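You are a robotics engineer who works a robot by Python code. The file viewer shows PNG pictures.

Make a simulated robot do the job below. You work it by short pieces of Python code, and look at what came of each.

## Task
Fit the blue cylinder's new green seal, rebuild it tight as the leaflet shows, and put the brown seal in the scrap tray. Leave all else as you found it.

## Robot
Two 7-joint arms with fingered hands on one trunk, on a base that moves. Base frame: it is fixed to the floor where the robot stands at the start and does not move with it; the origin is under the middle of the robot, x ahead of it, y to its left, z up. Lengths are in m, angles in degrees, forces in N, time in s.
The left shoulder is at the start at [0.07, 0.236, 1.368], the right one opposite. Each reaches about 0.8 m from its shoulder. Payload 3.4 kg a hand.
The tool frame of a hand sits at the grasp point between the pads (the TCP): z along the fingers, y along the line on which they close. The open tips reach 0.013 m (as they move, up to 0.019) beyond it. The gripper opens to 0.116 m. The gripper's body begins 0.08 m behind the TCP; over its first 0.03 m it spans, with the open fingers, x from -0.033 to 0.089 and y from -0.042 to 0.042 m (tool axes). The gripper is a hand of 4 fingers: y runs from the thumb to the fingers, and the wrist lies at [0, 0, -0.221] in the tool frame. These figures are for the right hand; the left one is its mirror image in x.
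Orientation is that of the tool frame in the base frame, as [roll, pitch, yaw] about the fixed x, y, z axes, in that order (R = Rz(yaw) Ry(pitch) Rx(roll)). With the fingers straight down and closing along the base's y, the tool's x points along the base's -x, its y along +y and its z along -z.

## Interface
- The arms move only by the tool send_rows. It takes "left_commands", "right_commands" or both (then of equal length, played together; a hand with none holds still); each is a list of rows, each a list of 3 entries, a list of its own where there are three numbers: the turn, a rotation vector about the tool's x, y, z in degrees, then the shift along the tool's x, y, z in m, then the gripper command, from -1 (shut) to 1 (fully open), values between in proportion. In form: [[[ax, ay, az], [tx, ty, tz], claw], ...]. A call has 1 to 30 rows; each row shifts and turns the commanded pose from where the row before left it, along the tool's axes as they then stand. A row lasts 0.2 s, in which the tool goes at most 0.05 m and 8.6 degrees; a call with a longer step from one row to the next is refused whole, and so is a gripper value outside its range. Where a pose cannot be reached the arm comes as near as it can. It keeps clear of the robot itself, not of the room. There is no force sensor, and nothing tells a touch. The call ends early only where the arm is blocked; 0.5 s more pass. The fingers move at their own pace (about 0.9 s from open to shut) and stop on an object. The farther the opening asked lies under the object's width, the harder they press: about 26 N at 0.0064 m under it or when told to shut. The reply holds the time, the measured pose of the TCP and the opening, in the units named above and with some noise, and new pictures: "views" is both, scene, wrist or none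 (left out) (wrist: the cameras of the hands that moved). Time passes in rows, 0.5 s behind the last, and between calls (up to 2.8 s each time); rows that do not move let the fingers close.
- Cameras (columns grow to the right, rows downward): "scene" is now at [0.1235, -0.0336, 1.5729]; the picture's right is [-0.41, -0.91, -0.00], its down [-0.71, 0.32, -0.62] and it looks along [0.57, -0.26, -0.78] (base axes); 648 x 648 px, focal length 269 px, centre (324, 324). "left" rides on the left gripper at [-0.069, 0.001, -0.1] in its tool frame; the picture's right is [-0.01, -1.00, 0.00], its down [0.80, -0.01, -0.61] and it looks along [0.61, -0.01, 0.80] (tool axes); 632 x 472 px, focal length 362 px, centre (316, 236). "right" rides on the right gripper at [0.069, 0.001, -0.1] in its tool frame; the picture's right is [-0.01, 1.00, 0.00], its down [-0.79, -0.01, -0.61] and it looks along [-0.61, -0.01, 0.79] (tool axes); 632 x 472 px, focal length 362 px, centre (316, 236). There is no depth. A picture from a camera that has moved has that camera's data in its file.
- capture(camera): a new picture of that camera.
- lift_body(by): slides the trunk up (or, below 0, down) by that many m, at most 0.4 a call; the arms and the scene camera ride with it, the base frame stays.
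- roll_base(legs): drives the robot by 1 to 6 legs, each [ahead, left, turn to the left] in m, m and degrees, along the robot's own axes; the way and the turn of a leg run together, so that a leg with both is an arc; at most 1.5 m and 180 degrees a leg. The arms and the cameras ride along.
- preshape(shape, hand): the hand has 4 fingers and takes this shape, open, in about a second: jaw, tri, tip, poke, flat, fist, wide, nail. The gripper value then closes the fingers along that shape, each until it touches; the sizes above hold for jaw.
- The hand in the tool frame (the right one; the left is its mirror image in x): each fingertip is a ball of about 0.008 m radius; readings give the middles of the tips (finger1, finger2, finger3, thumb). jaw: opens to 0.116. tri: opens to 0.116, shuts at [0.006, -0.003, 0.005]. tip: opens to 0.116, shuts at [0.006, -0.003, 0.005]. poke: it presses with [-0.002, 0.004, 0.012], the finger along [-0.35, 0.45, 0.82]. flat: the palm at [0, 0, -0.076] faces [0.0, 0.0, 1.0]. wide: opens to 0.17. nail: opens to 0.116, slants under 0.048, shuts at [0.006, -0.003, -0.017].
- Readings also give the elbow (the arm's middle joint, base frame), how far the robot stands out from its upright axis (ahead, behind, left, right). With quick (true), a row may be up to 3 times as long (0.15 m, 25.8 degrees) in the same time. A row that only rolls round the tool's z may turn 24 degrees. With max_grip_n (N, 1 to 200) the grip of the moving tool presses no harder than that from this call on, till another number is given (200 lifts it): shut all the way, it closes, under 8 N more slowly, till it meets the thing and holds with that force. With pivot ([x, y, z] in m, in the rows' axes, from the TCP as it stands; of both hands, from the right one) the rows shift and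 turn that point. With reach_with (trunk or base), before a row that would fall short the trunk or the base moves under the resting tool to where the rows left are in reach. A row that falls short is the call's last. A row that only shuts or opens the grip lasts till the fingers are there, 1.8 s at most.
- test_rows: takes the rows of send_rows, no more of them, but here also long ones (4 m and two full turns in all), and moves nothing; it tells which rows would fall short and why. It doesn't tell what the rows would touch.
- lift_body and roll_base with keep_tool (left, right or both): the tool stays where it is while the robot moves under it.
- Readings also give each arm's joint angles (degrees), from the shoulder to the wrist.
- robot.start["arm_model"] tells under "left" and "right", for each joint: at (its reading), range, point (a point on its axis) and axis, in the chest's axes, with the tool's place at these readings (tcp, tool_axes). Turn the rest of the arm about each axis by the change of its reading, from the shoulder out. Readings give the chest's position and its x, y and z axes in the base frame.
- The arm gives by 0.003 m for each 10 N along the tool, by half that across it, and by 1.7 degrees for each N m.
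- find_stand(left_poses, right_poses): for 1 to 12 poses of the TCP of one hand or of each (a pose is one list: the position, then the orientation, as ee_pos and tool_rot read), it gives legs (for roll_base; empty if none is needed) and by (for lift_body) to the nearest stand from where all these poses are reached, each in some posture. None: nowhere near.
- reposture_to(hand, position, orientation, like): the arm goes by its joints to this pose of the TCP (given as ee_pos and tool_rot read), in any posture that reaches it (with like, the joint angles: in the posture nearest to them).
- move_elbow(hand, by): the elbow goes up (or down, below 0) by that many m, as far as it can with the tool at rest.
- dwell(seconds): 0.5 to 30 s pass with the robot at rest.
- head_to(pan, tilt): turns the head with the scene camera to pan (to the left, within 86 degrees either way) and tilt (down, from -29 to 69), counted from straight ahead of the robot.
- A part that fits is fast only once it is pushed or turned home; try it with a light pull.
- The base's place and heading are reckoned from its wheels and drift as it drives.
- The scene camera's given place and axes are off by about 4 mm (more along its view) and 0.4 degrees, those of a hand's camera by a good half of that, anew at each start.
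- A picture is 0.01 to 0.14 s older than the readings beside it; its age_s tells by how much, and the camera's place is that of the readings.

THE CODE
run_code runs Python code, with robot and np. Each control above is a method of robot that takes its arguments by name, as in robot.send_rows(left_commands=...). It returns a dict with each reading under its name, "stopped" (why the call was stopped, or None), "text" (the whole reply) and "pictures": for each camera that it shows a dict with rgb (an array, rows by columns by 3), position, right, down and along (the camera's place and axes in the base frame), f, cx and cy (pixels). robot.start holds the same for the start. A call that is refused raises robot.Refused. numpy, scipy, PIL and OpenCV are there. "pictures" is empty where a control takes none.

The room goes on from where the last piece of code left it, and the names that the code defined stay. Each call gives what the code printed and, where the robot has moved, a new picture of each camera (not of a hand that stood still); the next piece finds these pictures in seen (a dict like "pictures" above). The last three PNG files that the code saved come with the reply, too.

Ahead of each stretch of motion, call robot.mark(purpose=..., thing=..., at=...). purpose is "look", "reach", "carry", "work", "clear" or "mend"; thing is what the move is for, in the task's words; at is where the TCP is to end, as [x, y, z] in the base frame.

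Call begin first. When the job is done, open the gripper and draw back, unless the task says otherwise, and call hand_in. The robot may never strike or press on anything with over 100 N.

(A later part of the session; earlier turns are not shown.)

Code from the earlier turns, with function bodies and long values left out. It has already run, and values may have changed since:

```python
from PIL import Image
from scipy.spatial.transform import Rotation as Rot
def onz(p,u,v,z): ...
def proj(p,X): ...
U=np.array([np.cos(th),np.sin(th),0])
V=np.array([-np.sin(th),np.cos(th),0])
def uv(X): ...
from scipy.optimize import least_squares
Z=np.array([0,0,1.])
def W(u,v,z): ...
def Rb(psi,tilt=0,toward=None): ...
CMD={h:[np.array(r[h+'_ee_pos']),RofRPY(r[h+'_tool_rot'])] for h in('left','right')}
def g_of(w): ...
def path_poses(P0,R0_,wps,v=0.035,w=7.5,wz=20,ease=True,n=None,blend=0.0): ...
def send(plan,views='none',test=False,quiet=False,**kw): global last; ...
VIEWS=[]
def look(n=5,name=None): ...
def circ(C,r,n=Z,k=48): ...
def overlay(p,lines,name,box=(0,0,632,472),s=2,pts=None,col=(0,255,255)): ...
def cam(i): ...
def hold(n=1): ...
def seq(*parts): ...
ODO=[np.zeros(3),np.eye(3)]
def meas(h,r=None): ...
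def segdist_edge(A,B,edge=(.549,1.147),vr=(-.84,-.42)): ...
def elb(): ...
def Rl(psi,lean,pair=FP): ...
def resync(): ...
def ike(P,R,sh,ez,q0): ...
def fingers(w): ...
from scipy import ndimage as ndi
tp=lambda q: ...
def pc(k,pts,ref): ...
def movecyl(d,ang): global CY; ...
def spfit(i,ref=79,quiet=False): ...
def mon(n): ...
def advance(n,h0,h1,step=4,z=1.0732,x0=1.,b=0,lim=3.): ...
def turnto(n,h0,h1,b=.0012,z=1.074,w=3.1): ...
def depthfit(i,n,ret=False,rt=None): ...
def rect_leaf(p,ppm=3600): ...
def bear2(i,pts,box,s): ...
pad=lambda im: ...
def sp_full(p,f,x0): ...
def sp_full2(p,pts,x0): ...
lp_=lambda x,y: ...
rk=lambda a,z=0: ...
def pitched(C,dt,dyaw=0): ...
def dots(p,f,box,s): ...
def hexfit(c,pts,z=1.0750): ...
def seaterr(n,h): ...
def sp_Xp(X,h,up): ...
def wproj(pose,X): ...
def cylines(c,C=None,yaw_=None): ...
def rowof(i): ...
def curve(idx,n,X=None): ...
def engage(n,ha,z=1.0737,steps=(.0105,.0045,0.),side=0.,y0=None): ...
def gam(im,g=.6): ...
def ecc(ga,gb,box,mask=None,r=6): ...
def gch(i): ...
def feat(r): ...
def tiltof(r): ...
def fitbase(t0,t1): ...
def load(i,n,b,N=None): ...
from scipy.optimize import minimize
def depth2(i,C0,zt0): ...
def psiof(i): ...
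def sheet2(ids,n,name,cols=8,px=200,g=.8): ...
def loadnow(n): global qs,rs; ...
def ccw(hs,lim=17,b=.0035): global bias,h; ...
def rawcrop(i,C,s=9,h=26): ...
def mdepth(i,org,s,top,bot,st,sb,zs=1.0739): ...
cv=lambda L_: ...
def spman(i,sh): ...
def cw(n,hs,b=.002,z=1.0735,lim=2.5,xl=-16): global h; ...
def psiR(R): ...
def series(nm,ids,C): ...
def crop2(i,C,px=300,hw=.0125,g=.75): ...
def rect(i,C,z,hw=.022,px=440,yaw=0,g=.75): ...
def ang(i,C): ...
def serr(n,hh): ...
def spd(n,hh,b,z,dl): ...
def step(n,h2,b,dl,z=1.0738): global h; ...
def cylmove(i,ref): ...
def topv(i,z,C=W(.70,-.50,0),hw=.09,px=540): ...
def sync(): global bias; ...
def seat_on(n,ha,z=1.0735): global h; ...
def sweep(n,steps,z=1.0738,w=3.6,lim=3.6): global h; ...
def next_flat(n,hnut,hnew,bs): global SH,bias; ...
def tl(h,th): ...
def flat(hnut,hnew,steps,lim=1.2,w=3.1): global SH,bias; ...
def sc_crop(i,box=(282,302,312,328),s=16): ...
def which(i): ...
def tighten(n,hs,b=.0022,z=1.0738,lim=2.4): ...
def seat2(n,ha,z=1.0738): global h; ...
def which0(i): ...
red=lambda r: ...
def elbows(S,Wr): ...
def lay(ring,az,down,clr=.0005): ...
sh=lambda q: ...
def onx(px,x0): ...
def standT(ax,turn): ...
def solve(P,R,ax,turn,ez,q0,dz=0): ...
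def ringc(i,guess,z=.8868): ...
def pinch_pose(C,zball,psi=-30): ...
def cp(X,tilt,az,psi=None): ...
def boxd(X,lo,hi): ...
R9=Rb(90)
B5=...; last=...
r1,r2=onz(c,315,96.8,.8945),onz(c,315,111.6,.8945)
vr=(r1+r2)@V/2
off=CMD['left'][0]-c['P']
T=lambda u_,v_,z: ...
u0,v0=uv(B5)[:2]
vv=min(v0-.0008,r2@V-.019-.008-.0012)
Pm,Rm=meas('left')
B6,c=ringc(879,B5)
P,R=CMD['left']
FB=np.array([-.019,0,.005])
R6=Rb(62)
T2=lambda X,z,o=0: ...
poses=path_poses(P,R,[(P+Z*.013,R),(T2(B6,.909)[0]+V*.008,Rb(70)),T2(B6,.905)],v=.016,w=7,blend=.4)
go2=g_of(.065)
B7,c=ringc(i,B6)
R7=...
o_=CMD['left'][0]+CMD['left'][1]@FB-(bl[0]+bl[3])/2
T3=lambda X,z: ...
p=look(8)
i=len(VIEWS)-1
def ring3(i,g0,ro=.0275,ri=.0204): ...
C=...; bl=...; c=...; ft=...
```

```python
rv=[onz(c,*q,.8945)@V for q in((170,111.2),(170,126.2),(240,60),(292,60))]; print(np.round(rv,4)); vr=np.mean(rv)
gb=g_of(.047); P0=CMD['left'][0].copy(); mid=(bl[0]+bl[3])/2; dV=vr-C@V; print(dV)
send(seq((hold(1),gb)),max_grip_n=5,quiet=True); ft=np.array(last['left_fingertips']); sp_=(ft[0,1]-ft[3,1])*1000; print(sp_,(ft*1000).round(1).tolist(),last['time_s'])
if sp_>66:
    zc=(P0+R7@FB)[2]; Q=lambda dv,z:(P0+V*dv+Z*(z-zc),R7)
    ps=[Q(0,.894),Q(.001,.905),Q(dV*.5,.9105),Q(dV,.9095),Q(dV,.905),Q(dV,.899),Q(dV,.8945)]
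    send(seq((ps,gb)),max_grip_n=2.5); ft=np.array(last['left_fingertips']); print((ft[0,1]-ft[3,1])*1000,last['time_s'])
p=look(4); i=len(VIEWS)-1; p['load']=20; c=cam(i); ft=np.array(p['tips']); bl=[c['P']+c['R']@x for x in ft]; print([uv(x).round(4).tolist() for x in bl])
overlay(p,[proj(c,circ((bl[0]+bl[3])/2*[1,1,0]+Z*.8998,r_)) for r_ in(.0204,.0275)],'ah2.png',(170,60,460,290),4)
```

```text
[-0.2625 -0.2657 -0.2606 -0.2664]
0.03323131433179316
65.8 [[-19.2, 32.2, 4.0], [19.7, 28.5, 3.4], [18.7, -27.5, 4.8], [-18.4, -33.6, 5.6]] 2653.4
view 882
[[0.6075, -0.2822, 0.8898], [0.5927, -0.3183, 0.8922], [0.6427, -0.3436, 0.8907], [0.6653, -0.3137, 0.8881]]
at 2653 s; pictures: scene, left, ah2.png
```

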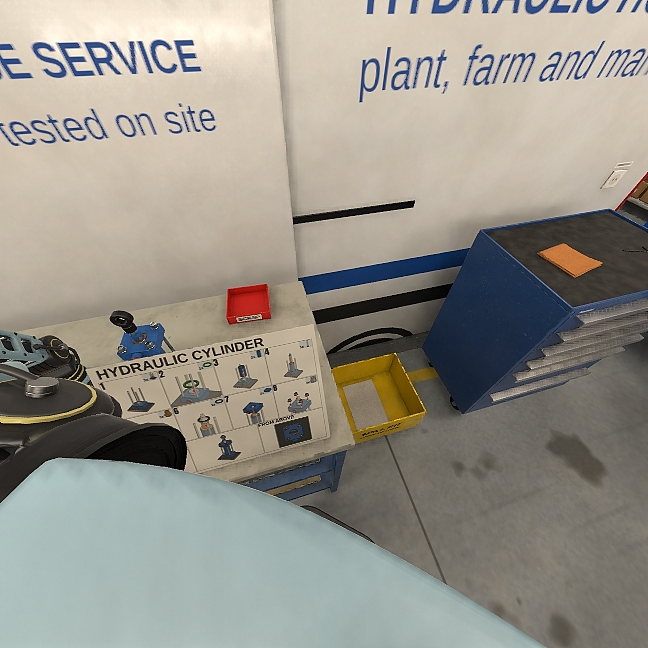

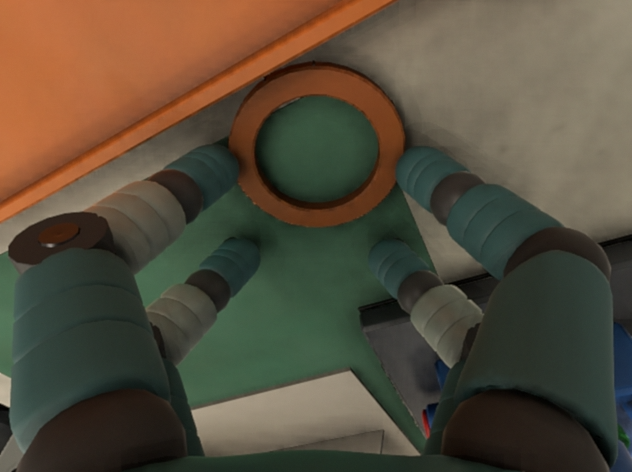

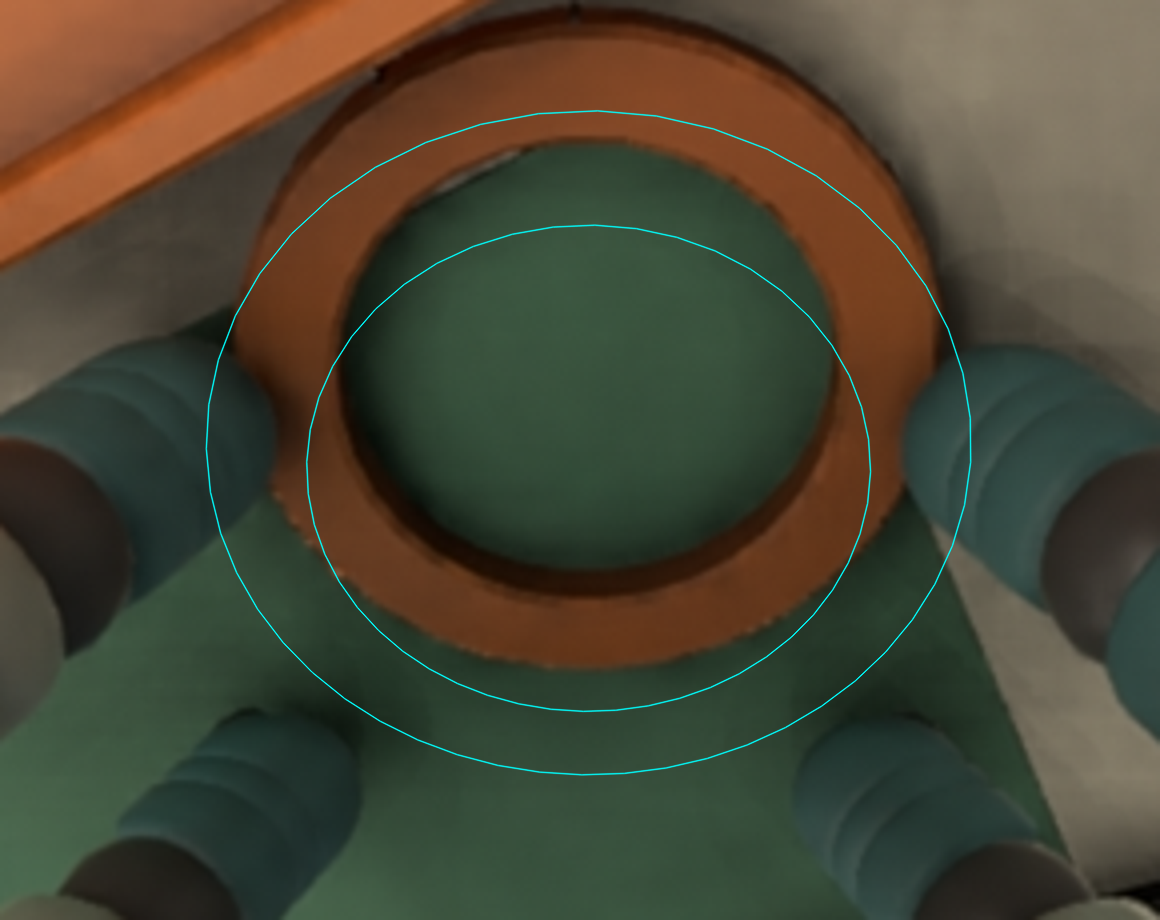

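```python
zc=(P0+R7@FB)[2]; Q=lambda dv,z:(P0+V*dv+Z*(z-zc),R7)
ps=[Q(0,.895),Q(.002,.906),Q(dV*.6,.9105),Q(dV,.9085),Q(dV,.902),Q(dV,.8945)]
send(seq((ps,gb)),max_grip_n=2); ft=np.array(last['left_fingertips']); print((ft[0,1]-ft[3,1])*1000,(ft*1000).round(1).tolist(),last['time_s'])
p=look(4); i=len(VIEWS)-1; p['load']=20; c=cam(i); ft=np.array(p['tips']); bl=[c['P']+c['R']@x for x in ft]; print([uv(x).round(4).tolist() for x in bl])
overlay(p,[proj(c,circ((bl[0]+bl[3])/2*[1,1,0]+Z*.8998,r_)) for r_ in(.0204,.0275)],'ah3.png',(170,60,460,290),4)
```

```text
left uvz [ 0.6272 -0.2812  0.902 ] err mm [ 0.1 -1.5  1.5] rot err [0.06 0.08 0.23] w 0.047 q [44.6, 96.8, -116.4, 65.6, -31.0, 36.7, -54.0] chest z 1.3652 
63.90000000000001 [[-18.8, 31.6, 5.4], [19.1, 32.0, 4.4], [19.3, -31.0, 4.8], [-19.2, -32.3, 5.0]] 2655.1
view 883
[[0.6075, -0.2496, 0.896], [0.5895, -0.2829, 0.899], [0.6451, -0.3124, 0.8984], [0.6642, -0.279, 0.8962]]
at 2655 s; pictures: scene, left, ah3.png
```

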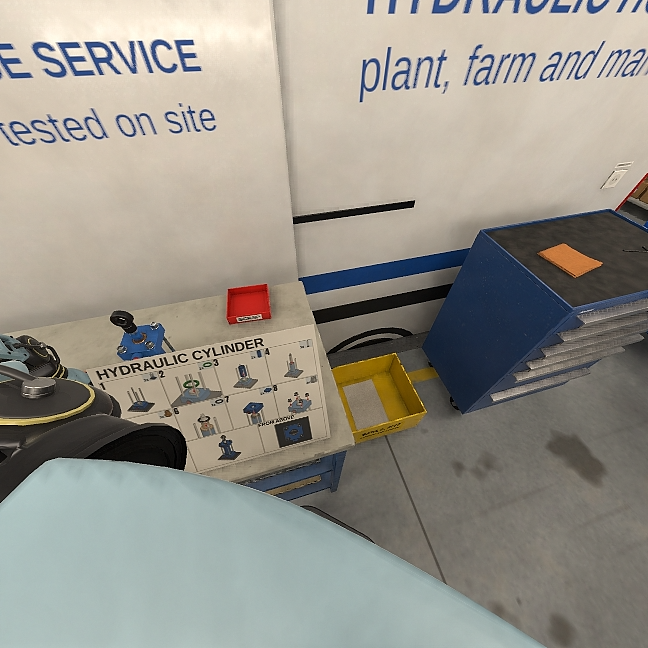

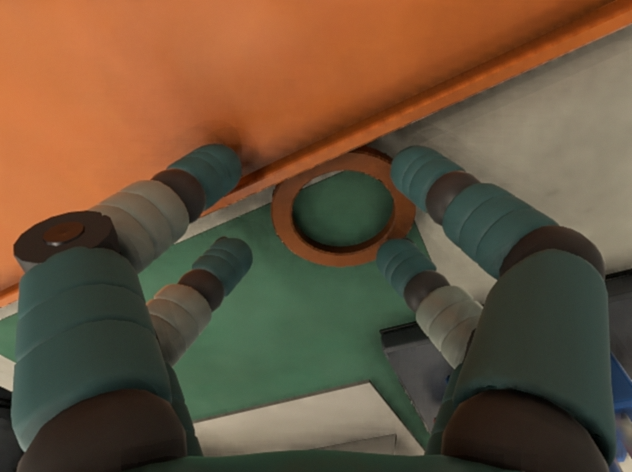

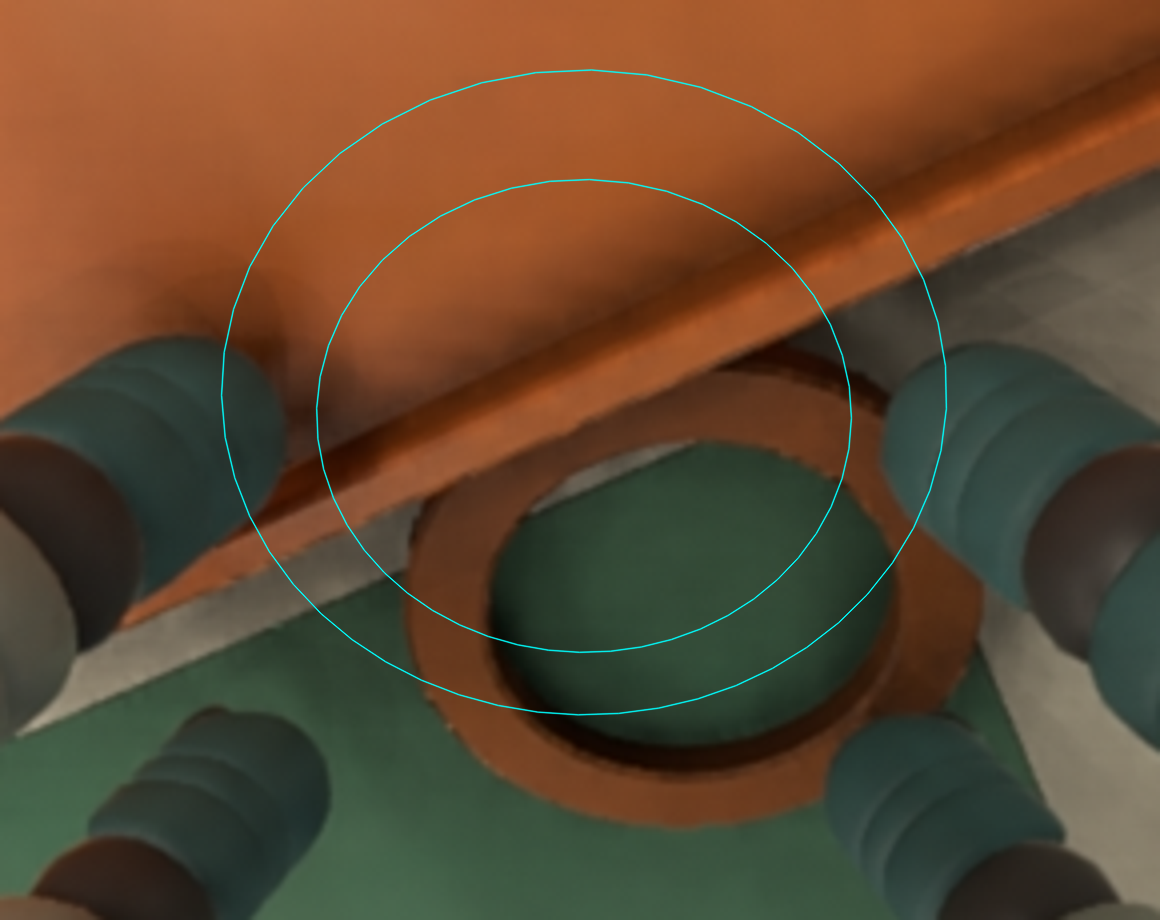

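```python
C,c,s=ring3(883,B7+Z*.8862+V*.002); print(uv(C),s); B8=C*[1,1,0]; resync(); P,R=CMD['left']
R8=Rl(90,-3,FB); print(uv(R8@np.array([.038,0,0]))*1000)
T4=lambda X,z,o=0:(X*[1,1,0]+Z*z-R8@FB+o,R8)
robot.mark(purpose='mend',thing='brown seal, lean it on the tray rim to get a proper grip',at=[float(x) for x in T4(B8,.889)[0]])
poses=path_poses(P,R,[(P+Z*.012,R),(T4(B8+V*.008,.909)[0],Rl(84,-3,FB)),T4(B8+V*.0015,.898)],v=.016,w=7,blend=.4); go2=g_of(.063)
print(len(poses),[(round((Pq+Rq@np.array([-.019,.04,.005]))@V,4),round((Pq+Rq@FB)[2],4)) for Pq,Rq in poses])
send({'left':(poses,([g_of(.052)]+[go2]*len(poses))[:len(poses)])},max_grip_n=5)
p=look(8); i=len(VIEWS)-1; p['load']=20; C,c,s=ring3(i,B8+Z*.8862); ft=np.array(p['tips']); bl=[c['P']+c['R']@x for x in ft]; mid=(bl[0]+bl[3])/2; print('seal',uv(C),round(s,1),'balls',[uv(x).round(4).tolist() for x in bl],'mid-seal',uv(mid-C))
overlay(p,[proj(c,circ(C,r_)) for r_ in(.0204,.0275)],'ah4.png',(170,20,460,260),4)
```

```text
[ 0.632  -0.2944  0.8856] 29.744213865578317
resync [-0.4 -0.9  1.9] [0.16 0.11 0.22]
[ -0.     -37.9479   1.9888]
7 [(np.float64(-0.2454), np.float64(0.9024)), (np.float64(-0.2493), np.float64(0.9084)), (np.float64(-0.259), np.float64(0.9086)), (np.float64(-0.269), np.float64(0.9088)), (np.float64(-0.2794), np.float64(0.9086)), (np.float64(-0.2882), np.float64(0.9029)), (np.float64(-0.2929), np.float64(0.898))]
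left uvz [ 0.6329 -0.3128  0.9036] err mm [ 0.9 -1.2 -0.4] rot err [-0.1   0.02 -0.47] w 0.0628 q [38.7, 98.9, -107.3, 73.0, -38.3, 32.9, -18.5] chest z 1.3652 
view 884
seal [ 0.6333 -0.2948  0.8861] 42.3 balls [[0.5933, -0.2939, 0.8976], [0.5938, -0.3303, 0.9002], [0.6717, -0.3315, 0.8999], [0.6717, -0.2931, 0.898]] mid-seal [-0.0008  0.0013  0.0117]
at 2657 s; pictures: scene, left, ah4.png
```

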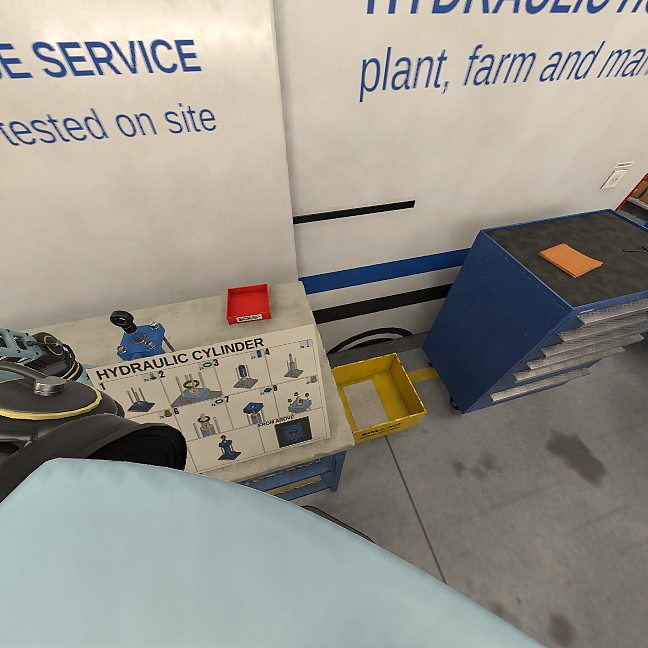

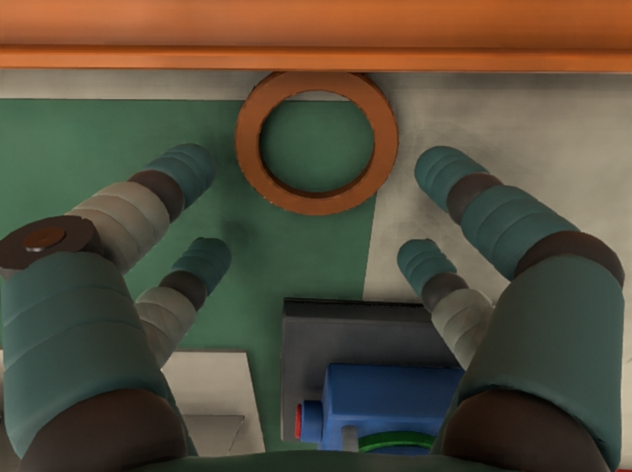

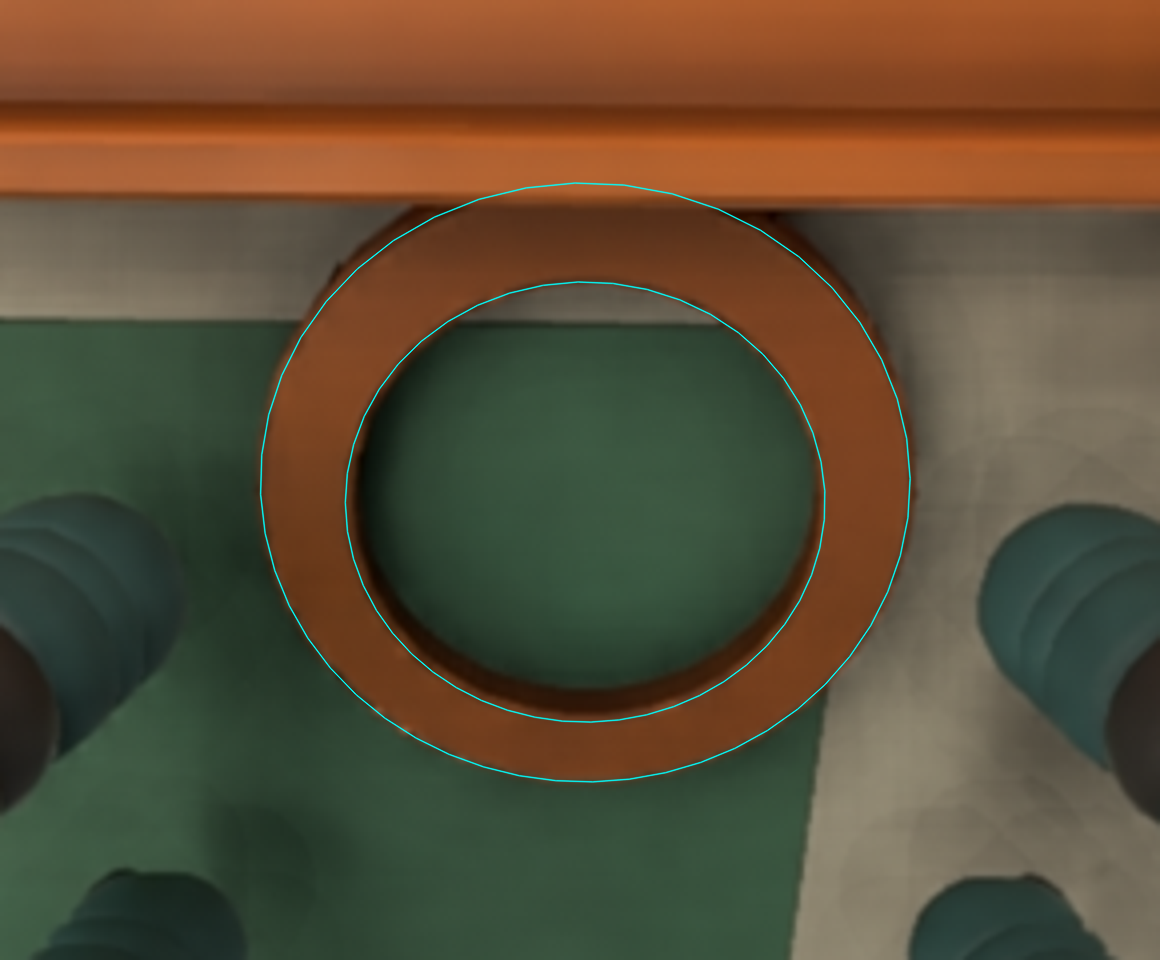

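```python
rv=[onz(c,315,y,.8945)@V for y in(55,71.3)]; vr=np.mean(rv); print(np.round(rv,4))
o_=CMD['left'][0]+CMD['left'][1]@FB-mid; X0=C*[1,1,0]+V*.0018; gl_=g_of(.049)
send(seq(([T4(X0,.892,o_),T4(X0,.889,o_)],g_of(.059)),([T4(X0,.889,o_)],gl_),([T4(X0,.8862,o_)],gl_)),max_grip_n=1.3)
p=look(6); i=len(VIEWS)-1; p['load']=20; C2,c,s=ring3(i,C); ft=np.array(p['tips']); bl=[c['P']+c['R']@x for x in ft]; mid=(bl[0]+bl[3])/2
print('span',(ft[0,1]-ft[3,1])*1000,'idle',(ft[1,1]-ft[2,1])*1000,'seal',uv(C2),round(s,1),'balls',[uv(x).round(4).tolist() for x in bl],'mid-seal',uv(mid-C2))
overlay(p,[proj(c,circ(C2,r_)) for r_ in(.0204,.0275)],'ah5.png',(170,40,460,270),4)
```

```text
[-0.2624 -0.2665]
left uvz [ 0.6334 -0.3117  0.8954] err mm [ 0.7 -0.5  3. ] rot err [ 0.29 -0.07 -0.37] w 0.0483 q [38.6, 96.6, -108.6, 70.6, -36.0, 32.4, -20.1] chest z 1.3659 
view 885
span 66.3 idle 61.4 seal [ 0.6328 -0.2949  0.8862] 38.1 balls [[0.6, -0.2927, 0.8893], [0.6024, -0.3312, 0.891], [0.6639, -0.3309, 0.8914], [0.6663, -0.293, 0.8892]] mid-seal [0.0003 0.002  0.003 ]
at 2659 s; pictures: scene, left, ah5.png
```

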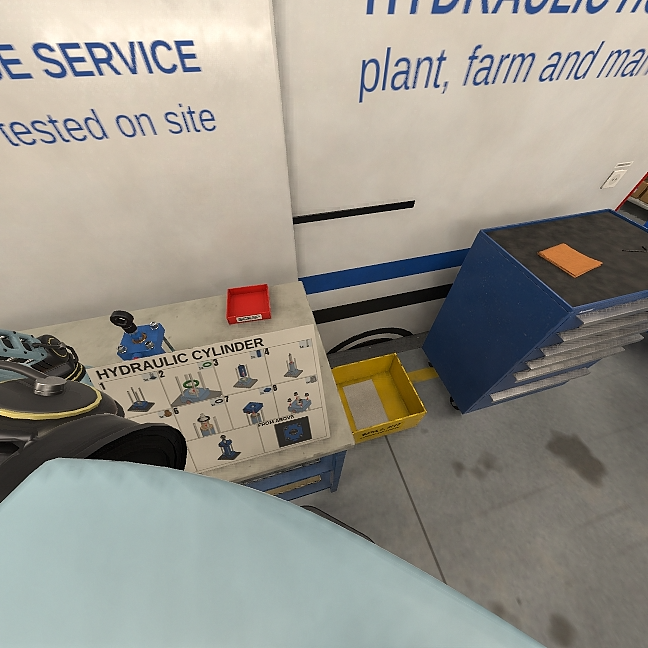

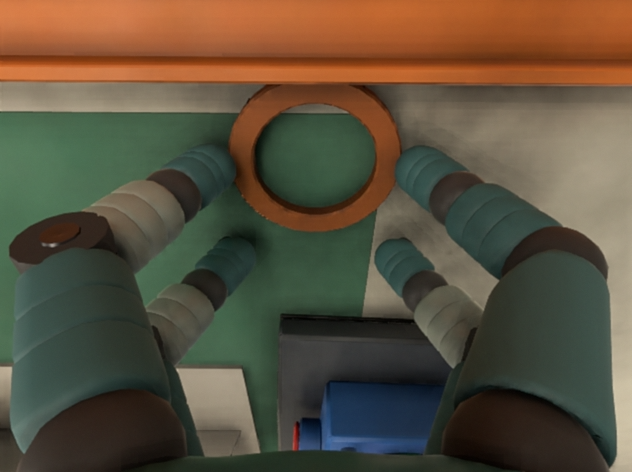

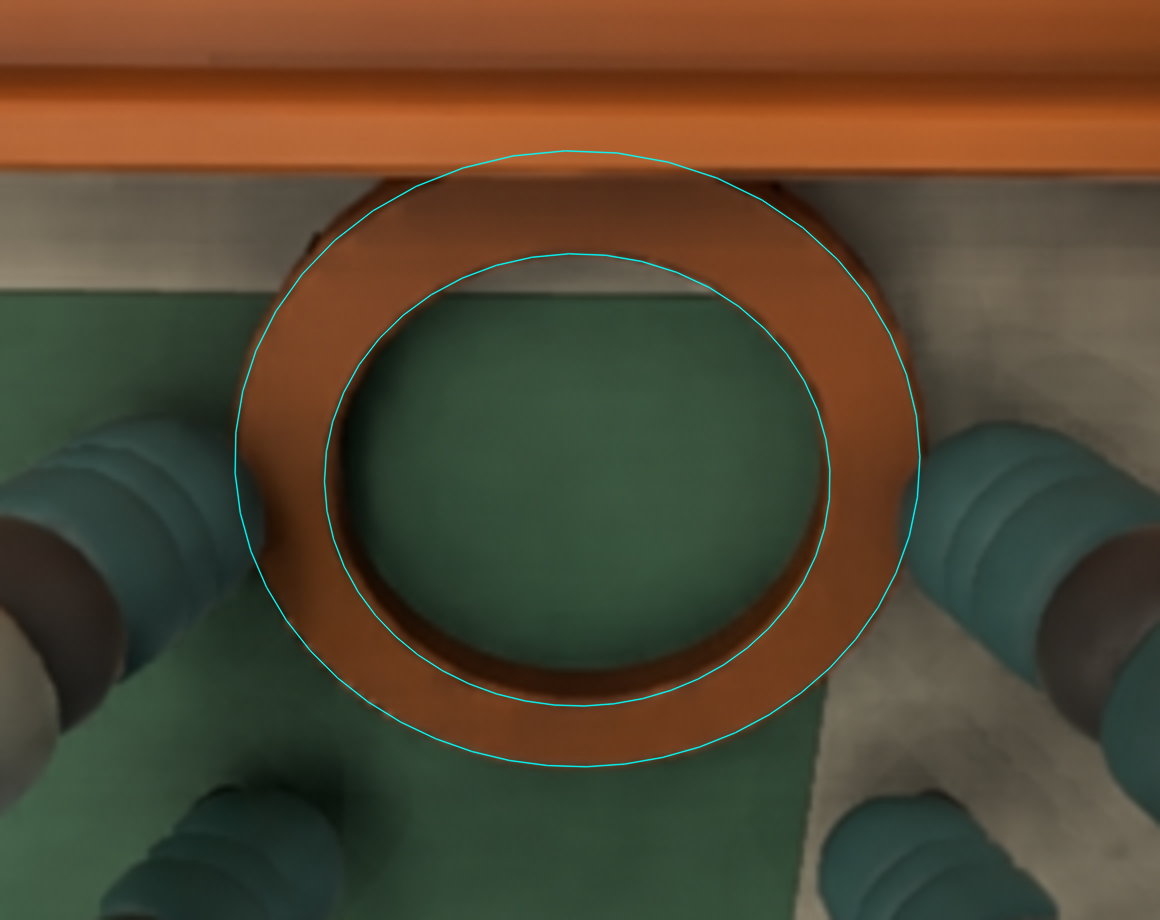

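```python
dV=vr-.0135-mid@V; print(dV); Q=lambda dv,z:T4(X0+V*dv,z,o_)
ps=[Q(-.0025,.907),Q(-.001,.9115),Q(dV*.9,.9105),Q(dV,.903),Q(dV,.8955),Q(dV,.8912)]
send(seq((ps,gl_)),max_grip_n=1.2)
p=look(6); i=len(VIEWS)-1; p['load']=20; c=cam(i); ft=np.array(p['tips']); bl=[c['P']+c['R']@x for x in ft]; mid=(bl[0]+bl[3])/2
print('span',(ft[0,1]-ft[3,1])*1000,'idle',(ft[1,1]-ft[2,1])*1000,'balls',[uv(x).round(4).tolist() for x in bl])
overlay(p,[],'ah6.png',(170,40,460,270),4)
```

```text
0.014947003191480457
left uvz [ 0.6344 -0.2968  0.8979] err mm [ 1.7 -0.6  0.5] rot err [ 0.1  -0.02 -0.27] w 0.0492 q [39.2, 96.3, -110.7, 67.6, -31.1, 34.0, -25.1] chest z 1.365 
view 886
span 66.9 idle 61.9 balls [[0.6002, -0.2778, 0.8924], [0.6028, -0.3161, 0.895], [0.6647, -0.3159, 0.8948], [0.6671, -0.2781, 0.8925]]
at 2661 s; pictures: scene, left, ah6.png
```

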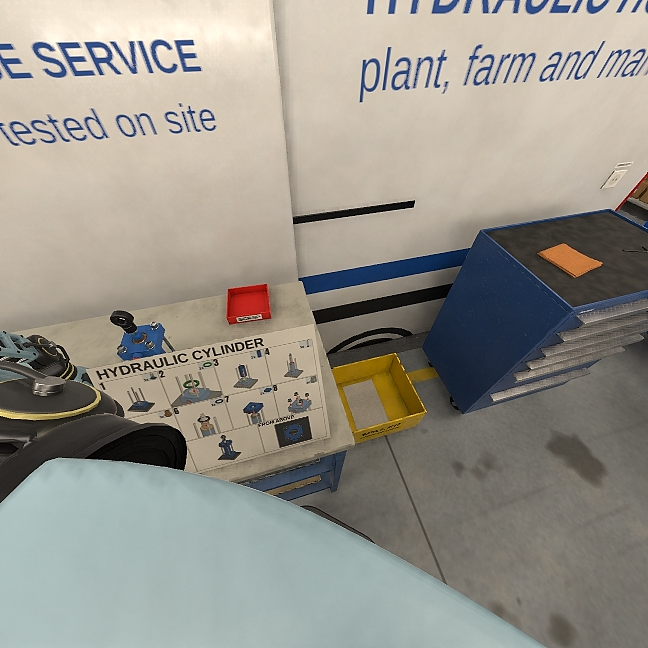

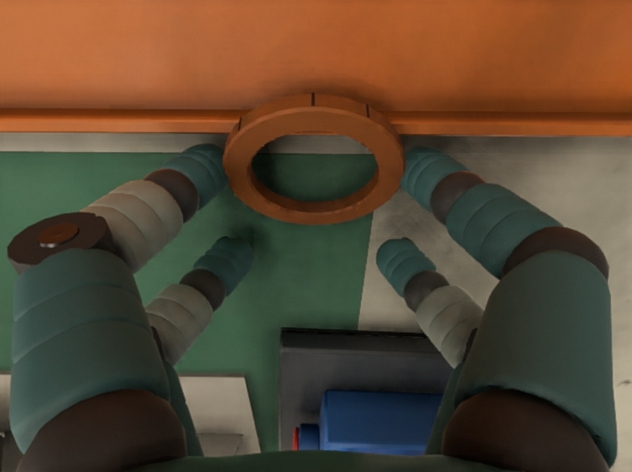

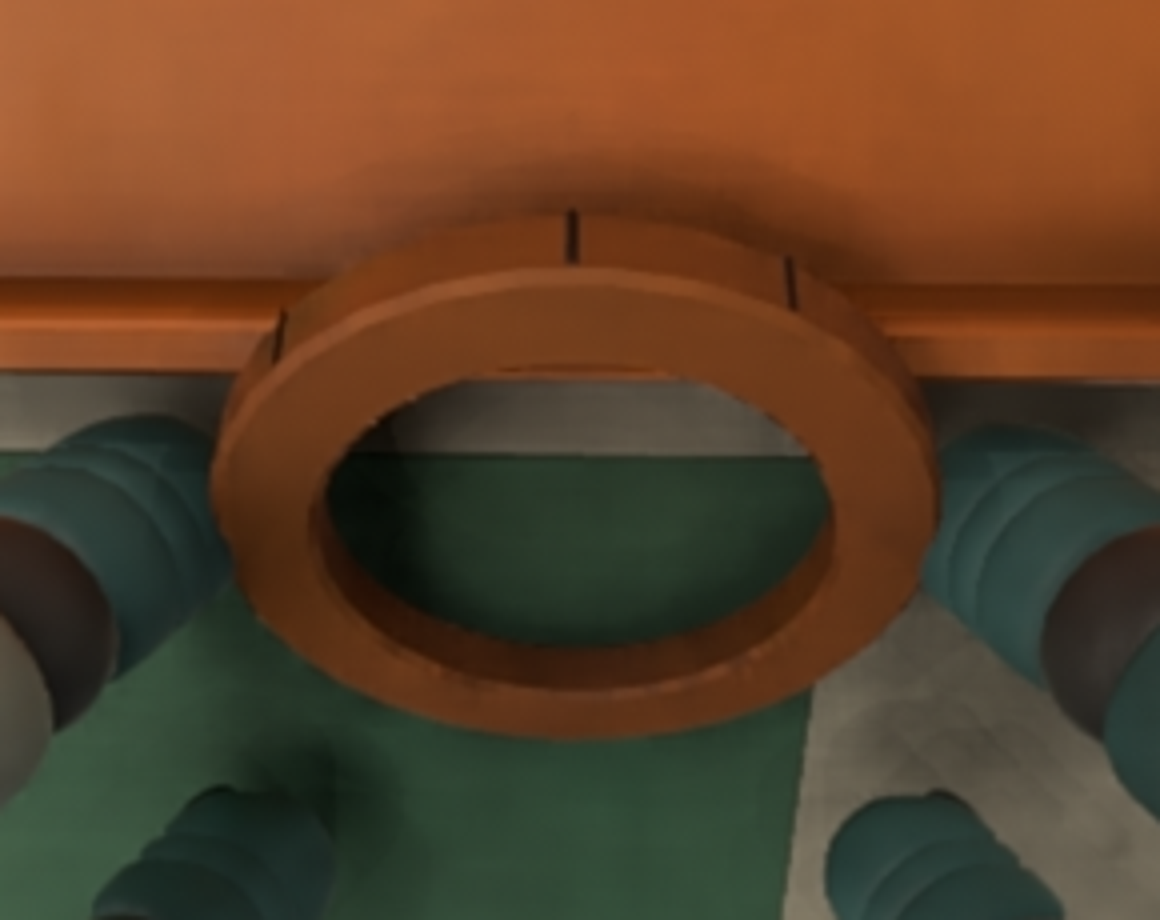

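```python
def fit_tilted(c,outer,inner,x0):
    def circ3(x,r,an):
        n=Rot.from_rotvec(U*x[3]+V*x[4]).as_matrix(); return W(*x[:3])+n@Z*.00265+r*(np.outer(np.cos(an),n@U)+np.outer(np.sin(an),n@V))
    an=np.radians(np.arange(0,360,.5))
    res=lambda x:np.concatenate([[np.linalg.norm(proj(c,circ3(x,r,an))-q,axis=1).min() for q in pts] for pts,r in((outer,.0275),(inner,.0204))])
    s=least_squares(res,x0,x_scale=[1e-3]*3+[.03]*2,diff_step=None); return s.x,[proj(c,circ3(s.x,r,an)) for r in(.0275,.0204)],np.sqrt((s.fun**2).mean())
px=lambda L_:np.array([(170+a/4,40+b/4) for a,b in L_])
outer=px([(575,268),(400,298),(750,297),(213,480),(937,490),(300,666),(575,740),(850,668),(255,390),(895,395)]); inner=px([(308,515),(836,520),(575,690),(400,642),(750,642),(400,410),(750,404)])
x,ls,rms=fit_tilted(c,outer,inner,[.6335,-.280,.892,.35,0]); n_=Rot.from_rotvec(U*x[3]+V*x[4]).as_matrix()@Z; Cm=W(*x[:3])
print('centre',x[:3].round(4),'tilt',np.degrees(x[3:]).round(1),'rms',round(rms,2)); print('balls above mid-plane',[round((b-Cm)@n_*1000,1) for b in(bl[0],bl[3])],'along',round((mid-Cm)@np.cross(n_,U)*1000,1),uv(mid-Cm))
overlay(p,ls,'ah7.png',(200,70,430,250),5)
```

```text
centre [ 0.6335 -0.2793  0.894 ] tilt [20.5  0.4] rms 1.48
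balls above mid-plane [np.float64(-2.3), np.float64(-1.6)] along 0.7 [ 0.0002  0.0013 -0.0016]
at 2661 s; pictures: ah7.png
```

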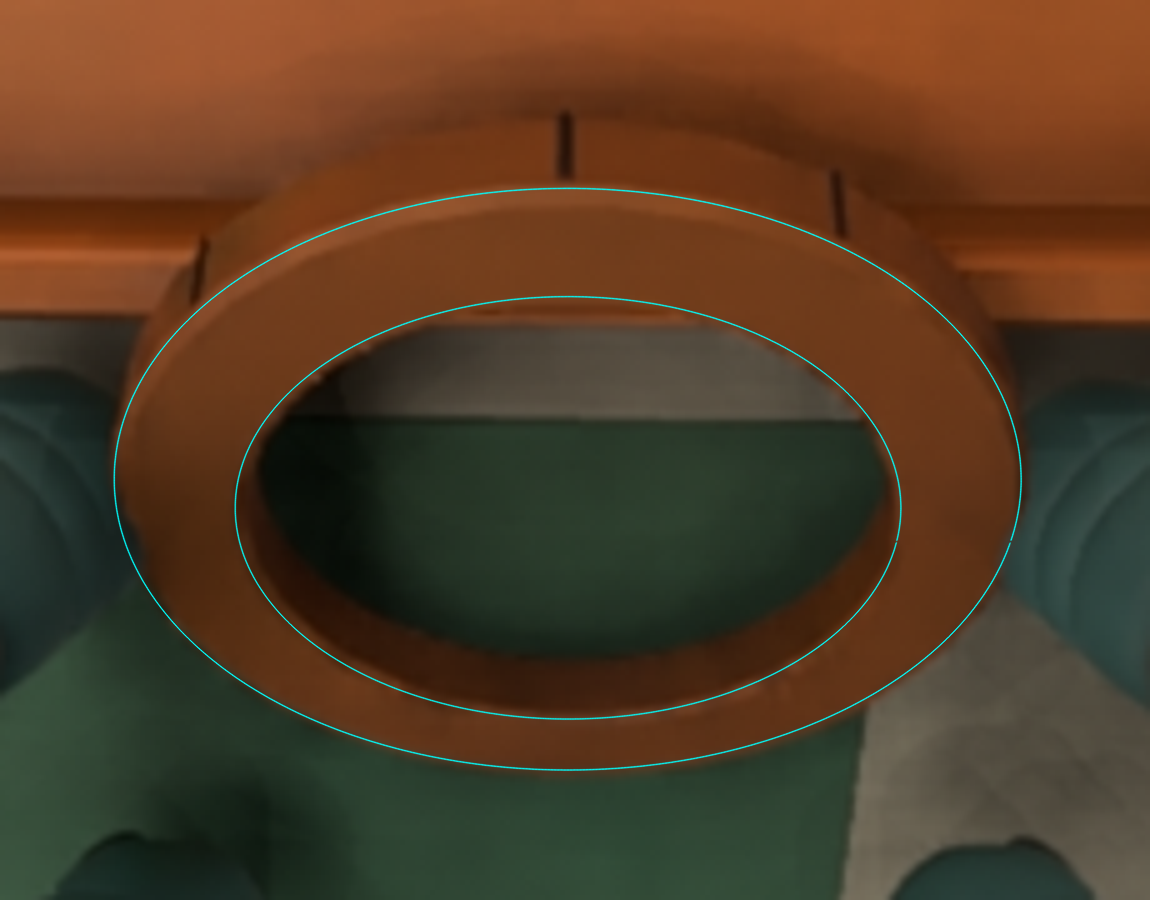

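```python
resync(); P,R=CMD['left']
def cp(X,tilt,psi,az=-12): R=Rb(psi,tilt,az); return (X-R@FB,R)
up=[(P+Z*.006,R),(P+Z*.018,R),(P+Z*.034,R)]
WP=[cp(W(.675,-.268,1.01),7,66),cp(W(.79,-.32,1.10),20,34),cp(W(.86,-.50,1.11),25,2),cp(W(.88,-.66,1.045),24,-10),cp(W(.886,-.688,.965),22,-10)]
way=path_poses(*up[-1],WP,v=.034,w=7,blend=1.2); tF=cp(W(.886,-.688,.909),22,-10)
HP=np.vstack([fingers(.05),[[-.069,0,-.1,.03],[0,0,-.15,.042],[0,0,-.19,.045],[0,0,-.221,.05]]])
q=np.array(last['left_joint angles'])
for k,(Pq,Rq) in enumerate(way+[tF]):
    X=HP[:,:3]@Rq.T+Pq; dc=min((boxd(X,np.array([.63,-.50,.88]),np.array([.72,-.41,1.078]))-HP[:,3]).min(),(boxd(X,np.array([.663,-.476,1.0]),np.array([.687,-.432,1.155]))-HP[:,3]).min())
    q,err,e=ike(Pq,Rq,np.zeros(3),1.33,q); wr_=Pq-Rq[:,2]*.221; fa=e+(wr_-e)*np.linspace(0,1,20)[:,None]
    if k%2==0 or k>=len(way)-1: print(k,uv(Pq+Rq@FB).round(3),'hand-cyl',round(dc,3),'max u',round((X@U+HP[:,3]).max(),3),'forearm-eye',round(boxd(fa,np.array([.663,-.476,1.0]),np.array([.687,-.432,1.155])).min(),3),'leaflet',round(segdist_edge(e,wr_),3),round(err,1))
HPo=fingers(.064); X=HPo[:,:3]@tF[1].T+tF[0]
print('to tray walls',[(round((boxd(X,np.array(lo),np.array(hi))-HPo[:,3]).min(),4)) for lo,hi in(([.818,-.76,.88],[.831,-.615,.915]),([.82,-.629,.88],[.97,-.615,.915]),([.815,-.768,.88],[.96,-.752,.915]))],'lowest',round((X[:,2]-HPo[:,3]).min(),4))
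tt=send(seq((up+way+[tF],gl_)),test=True)
robot.mark(purpose='carry',thing='brown seal, to the scrap tray',at=[float(x) for x in tF[0]])
send(seq((up,gl_)),max_grip_n=1.3); p=look(3); ft=np.array(p['tips']); print('span',(ft[0,1]-ft[3,1])*1000,'idle',(ft[1,1]-ft[2,1])*1000)
Image.fromarray(np.hstack([overlay(VIEWS[k],[],None,(190,60,440,270),3) for k in(886,-1)])).save('ah8.png')
```

```text
resync [ 0.7 -0.3  1.3] [ 0.08  0.03 -0.38]
0 [ 0.639 -0.276  0.937] hand-cyl 0.081 max u 0.699 forearm-eye 0.15 leaflet 0.141 0.0
2 [ 0.66  -0.271  0.98 ] hand-cyl 0.079 max u 0.716 forearm-eye 0.159 leaflet 0.158 0.0
4 [ 0.693 -0.276  1.022] hand-cyl 0.067 max u 0.74 forearm-eye 0.171 leaflet 0.176 0.0
6 [ 0.738 -0.296  1.059] hand-cyl 0.053 max u 0.775 forearm-eye 0.177 leaflet 0.186 0.0
8 [ 0.782 -0.322  1.092] hand-cyl 0.057 max u 0.817 forearm-eye 0.185 leaflet 0.194 0.0
10 [ 0.813 -0.377  1.103] hand-cyl 0.06 max u 0.848 forearm-eye 0.168 leaflet 0.186 0.0
12 [ 0.838 -0.443  1.107] hand-cyl 0.065 max u 0.873 forearm-eye 0.156 leaflet 0.178 0.0
14 [ 0.859 -0.509  1.103] hand-cyl 0.082 max u 0.892 forearm-eye 0.151 leaflet 0.174 0.0
16 [ 0.869 -0.572  1.081] hand-cyl 0.092 max u 0.902 forearm-eye 0.142 leaflet 0.17 0.0
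18 [ 0.877 -0.634  1.054] hand-cyl 0.121 max u 0.91 forearm-eye 0.145 leaflet 0.168 0.0
20 [ 0.883 -0.673  1.006] hand-cyl 0.142 max u 0.918 forearm-eye 0.147 leaflet 0.163 0.0
22 [ 0.886 -0.688  0.965] hand-cyl 0.151 max u 0.923 forearm-eye 0.155 leaflet 0.157 0.0
23 [ 0.886 -0.688  0.909] hand-cyl 0.133 max u 0.923 forearm-eye 0.16 leaflet 0.131 0.4
to tray walls [np.float64(-0.0039), np.float64(-0.0037), np.float64(0.0145)] lowest 0.8865
every row is in reach
left fingertips at the last pose, as now bent (base frame): [[0.729, -0.832, 0.909], [0.695, -0.821, 0.894], [0.671, -0.879, 0.895], [0.703, -0.894, 0.91]]
left uvz [ 0.6336 -0.2965  0.9298] err mm [ 0.1  0.1 -2.9] rot err [-0.   -0.15  0.11] w 0.0487 q [40.9, 103.7, -106.6, 74.4, -40.7, 36.7, -18.9] chest z 1.3633 
view 887
span 68.6 idle 60.7
at 2662 s; pictures: scene, left, ah8.png
```

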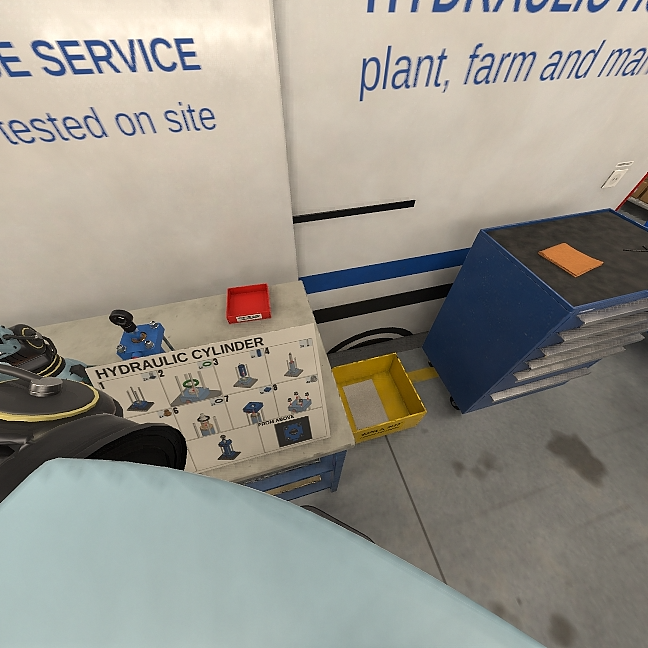

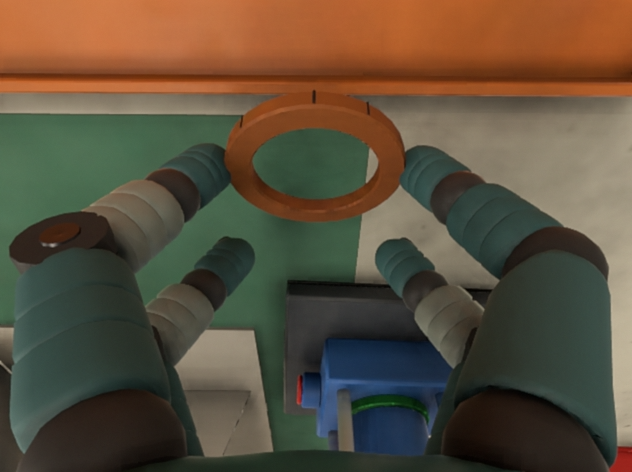

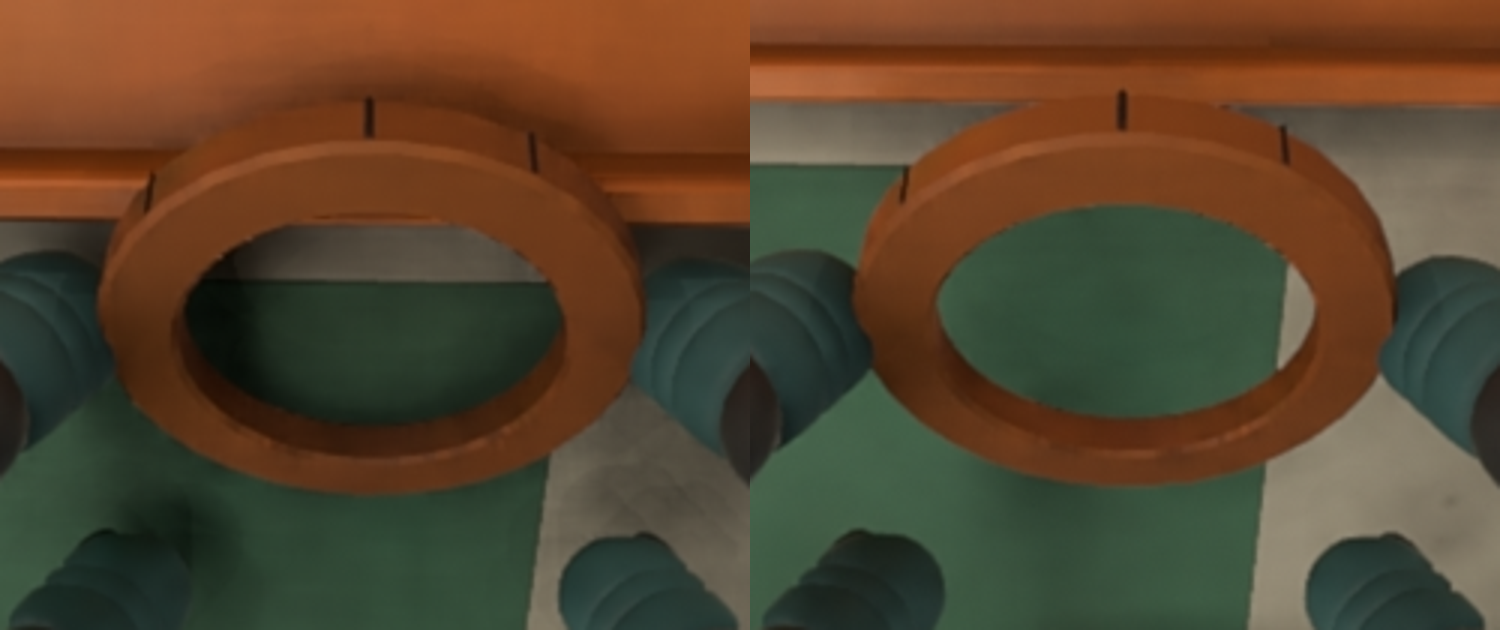

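```python
WP=[cp(W(.675,-.268,1.01),7,66),cp(W(.79,-.32,1.10),20,34),cp(W(.865,-.50,1.11),25,4),cp(W(.888,-.665,1.05),23,-6)]
way=path_poses(*CMD['left'],WP,v=.04,w=7.8,blend=1.2); tH=cp(W(.894,-.695,.955),21,-6); print(len(way))
send(seq((way,gl_))); elb(); ft=np.array(last['left_fingertips']); print('span',(ft[0,1]-ft[3,1])*1000)
e=ODO[1]@np.array(last['left_elbow'])+ODO[0]
if e[2]>1.32 and not last['stopped']:
    send(seq((path_poses(*CMD['left'],[tH],v=.03,n=5),gl_))); elb()
p=look(4); i=len(VIEWS)-1; p['load']=20; c=cam(i); ft=np.array(p['tips']); print('span',(ft[0,1]-ft[3,1])*1000,uv(c['P']))
rimq=np.array([W(.828,-.618,.915),W(.819,-.756,.915),W(.959,-.765,.915),W(.967,-.627,.915),W(.828,-.618,.915)])
overlay(p,[proj(c,rimq)],'ah9.png',(0,0,632,472),2)
```

```text
19
left uvz [ 0.871  -0.6609  1.0457] err mm [ 2.3  2.  -1.5] rot err [-0.09 -0.11  0.19] w 0.0489 q [50.8, 67.2, -56.3, 71.0, -114.7, 62.2, -51.5] chest z 1.367 
elbow [ 0.536 -0.469  1.3  ] wrist [ 0.786 -0.643  1.249] forearm-leaflet 0.147
span 68.6
view 888
span 68.6 [ 0.8711 -0.661   1.0459]
at 2667 s; pictures: scene, left, ah9.png
```

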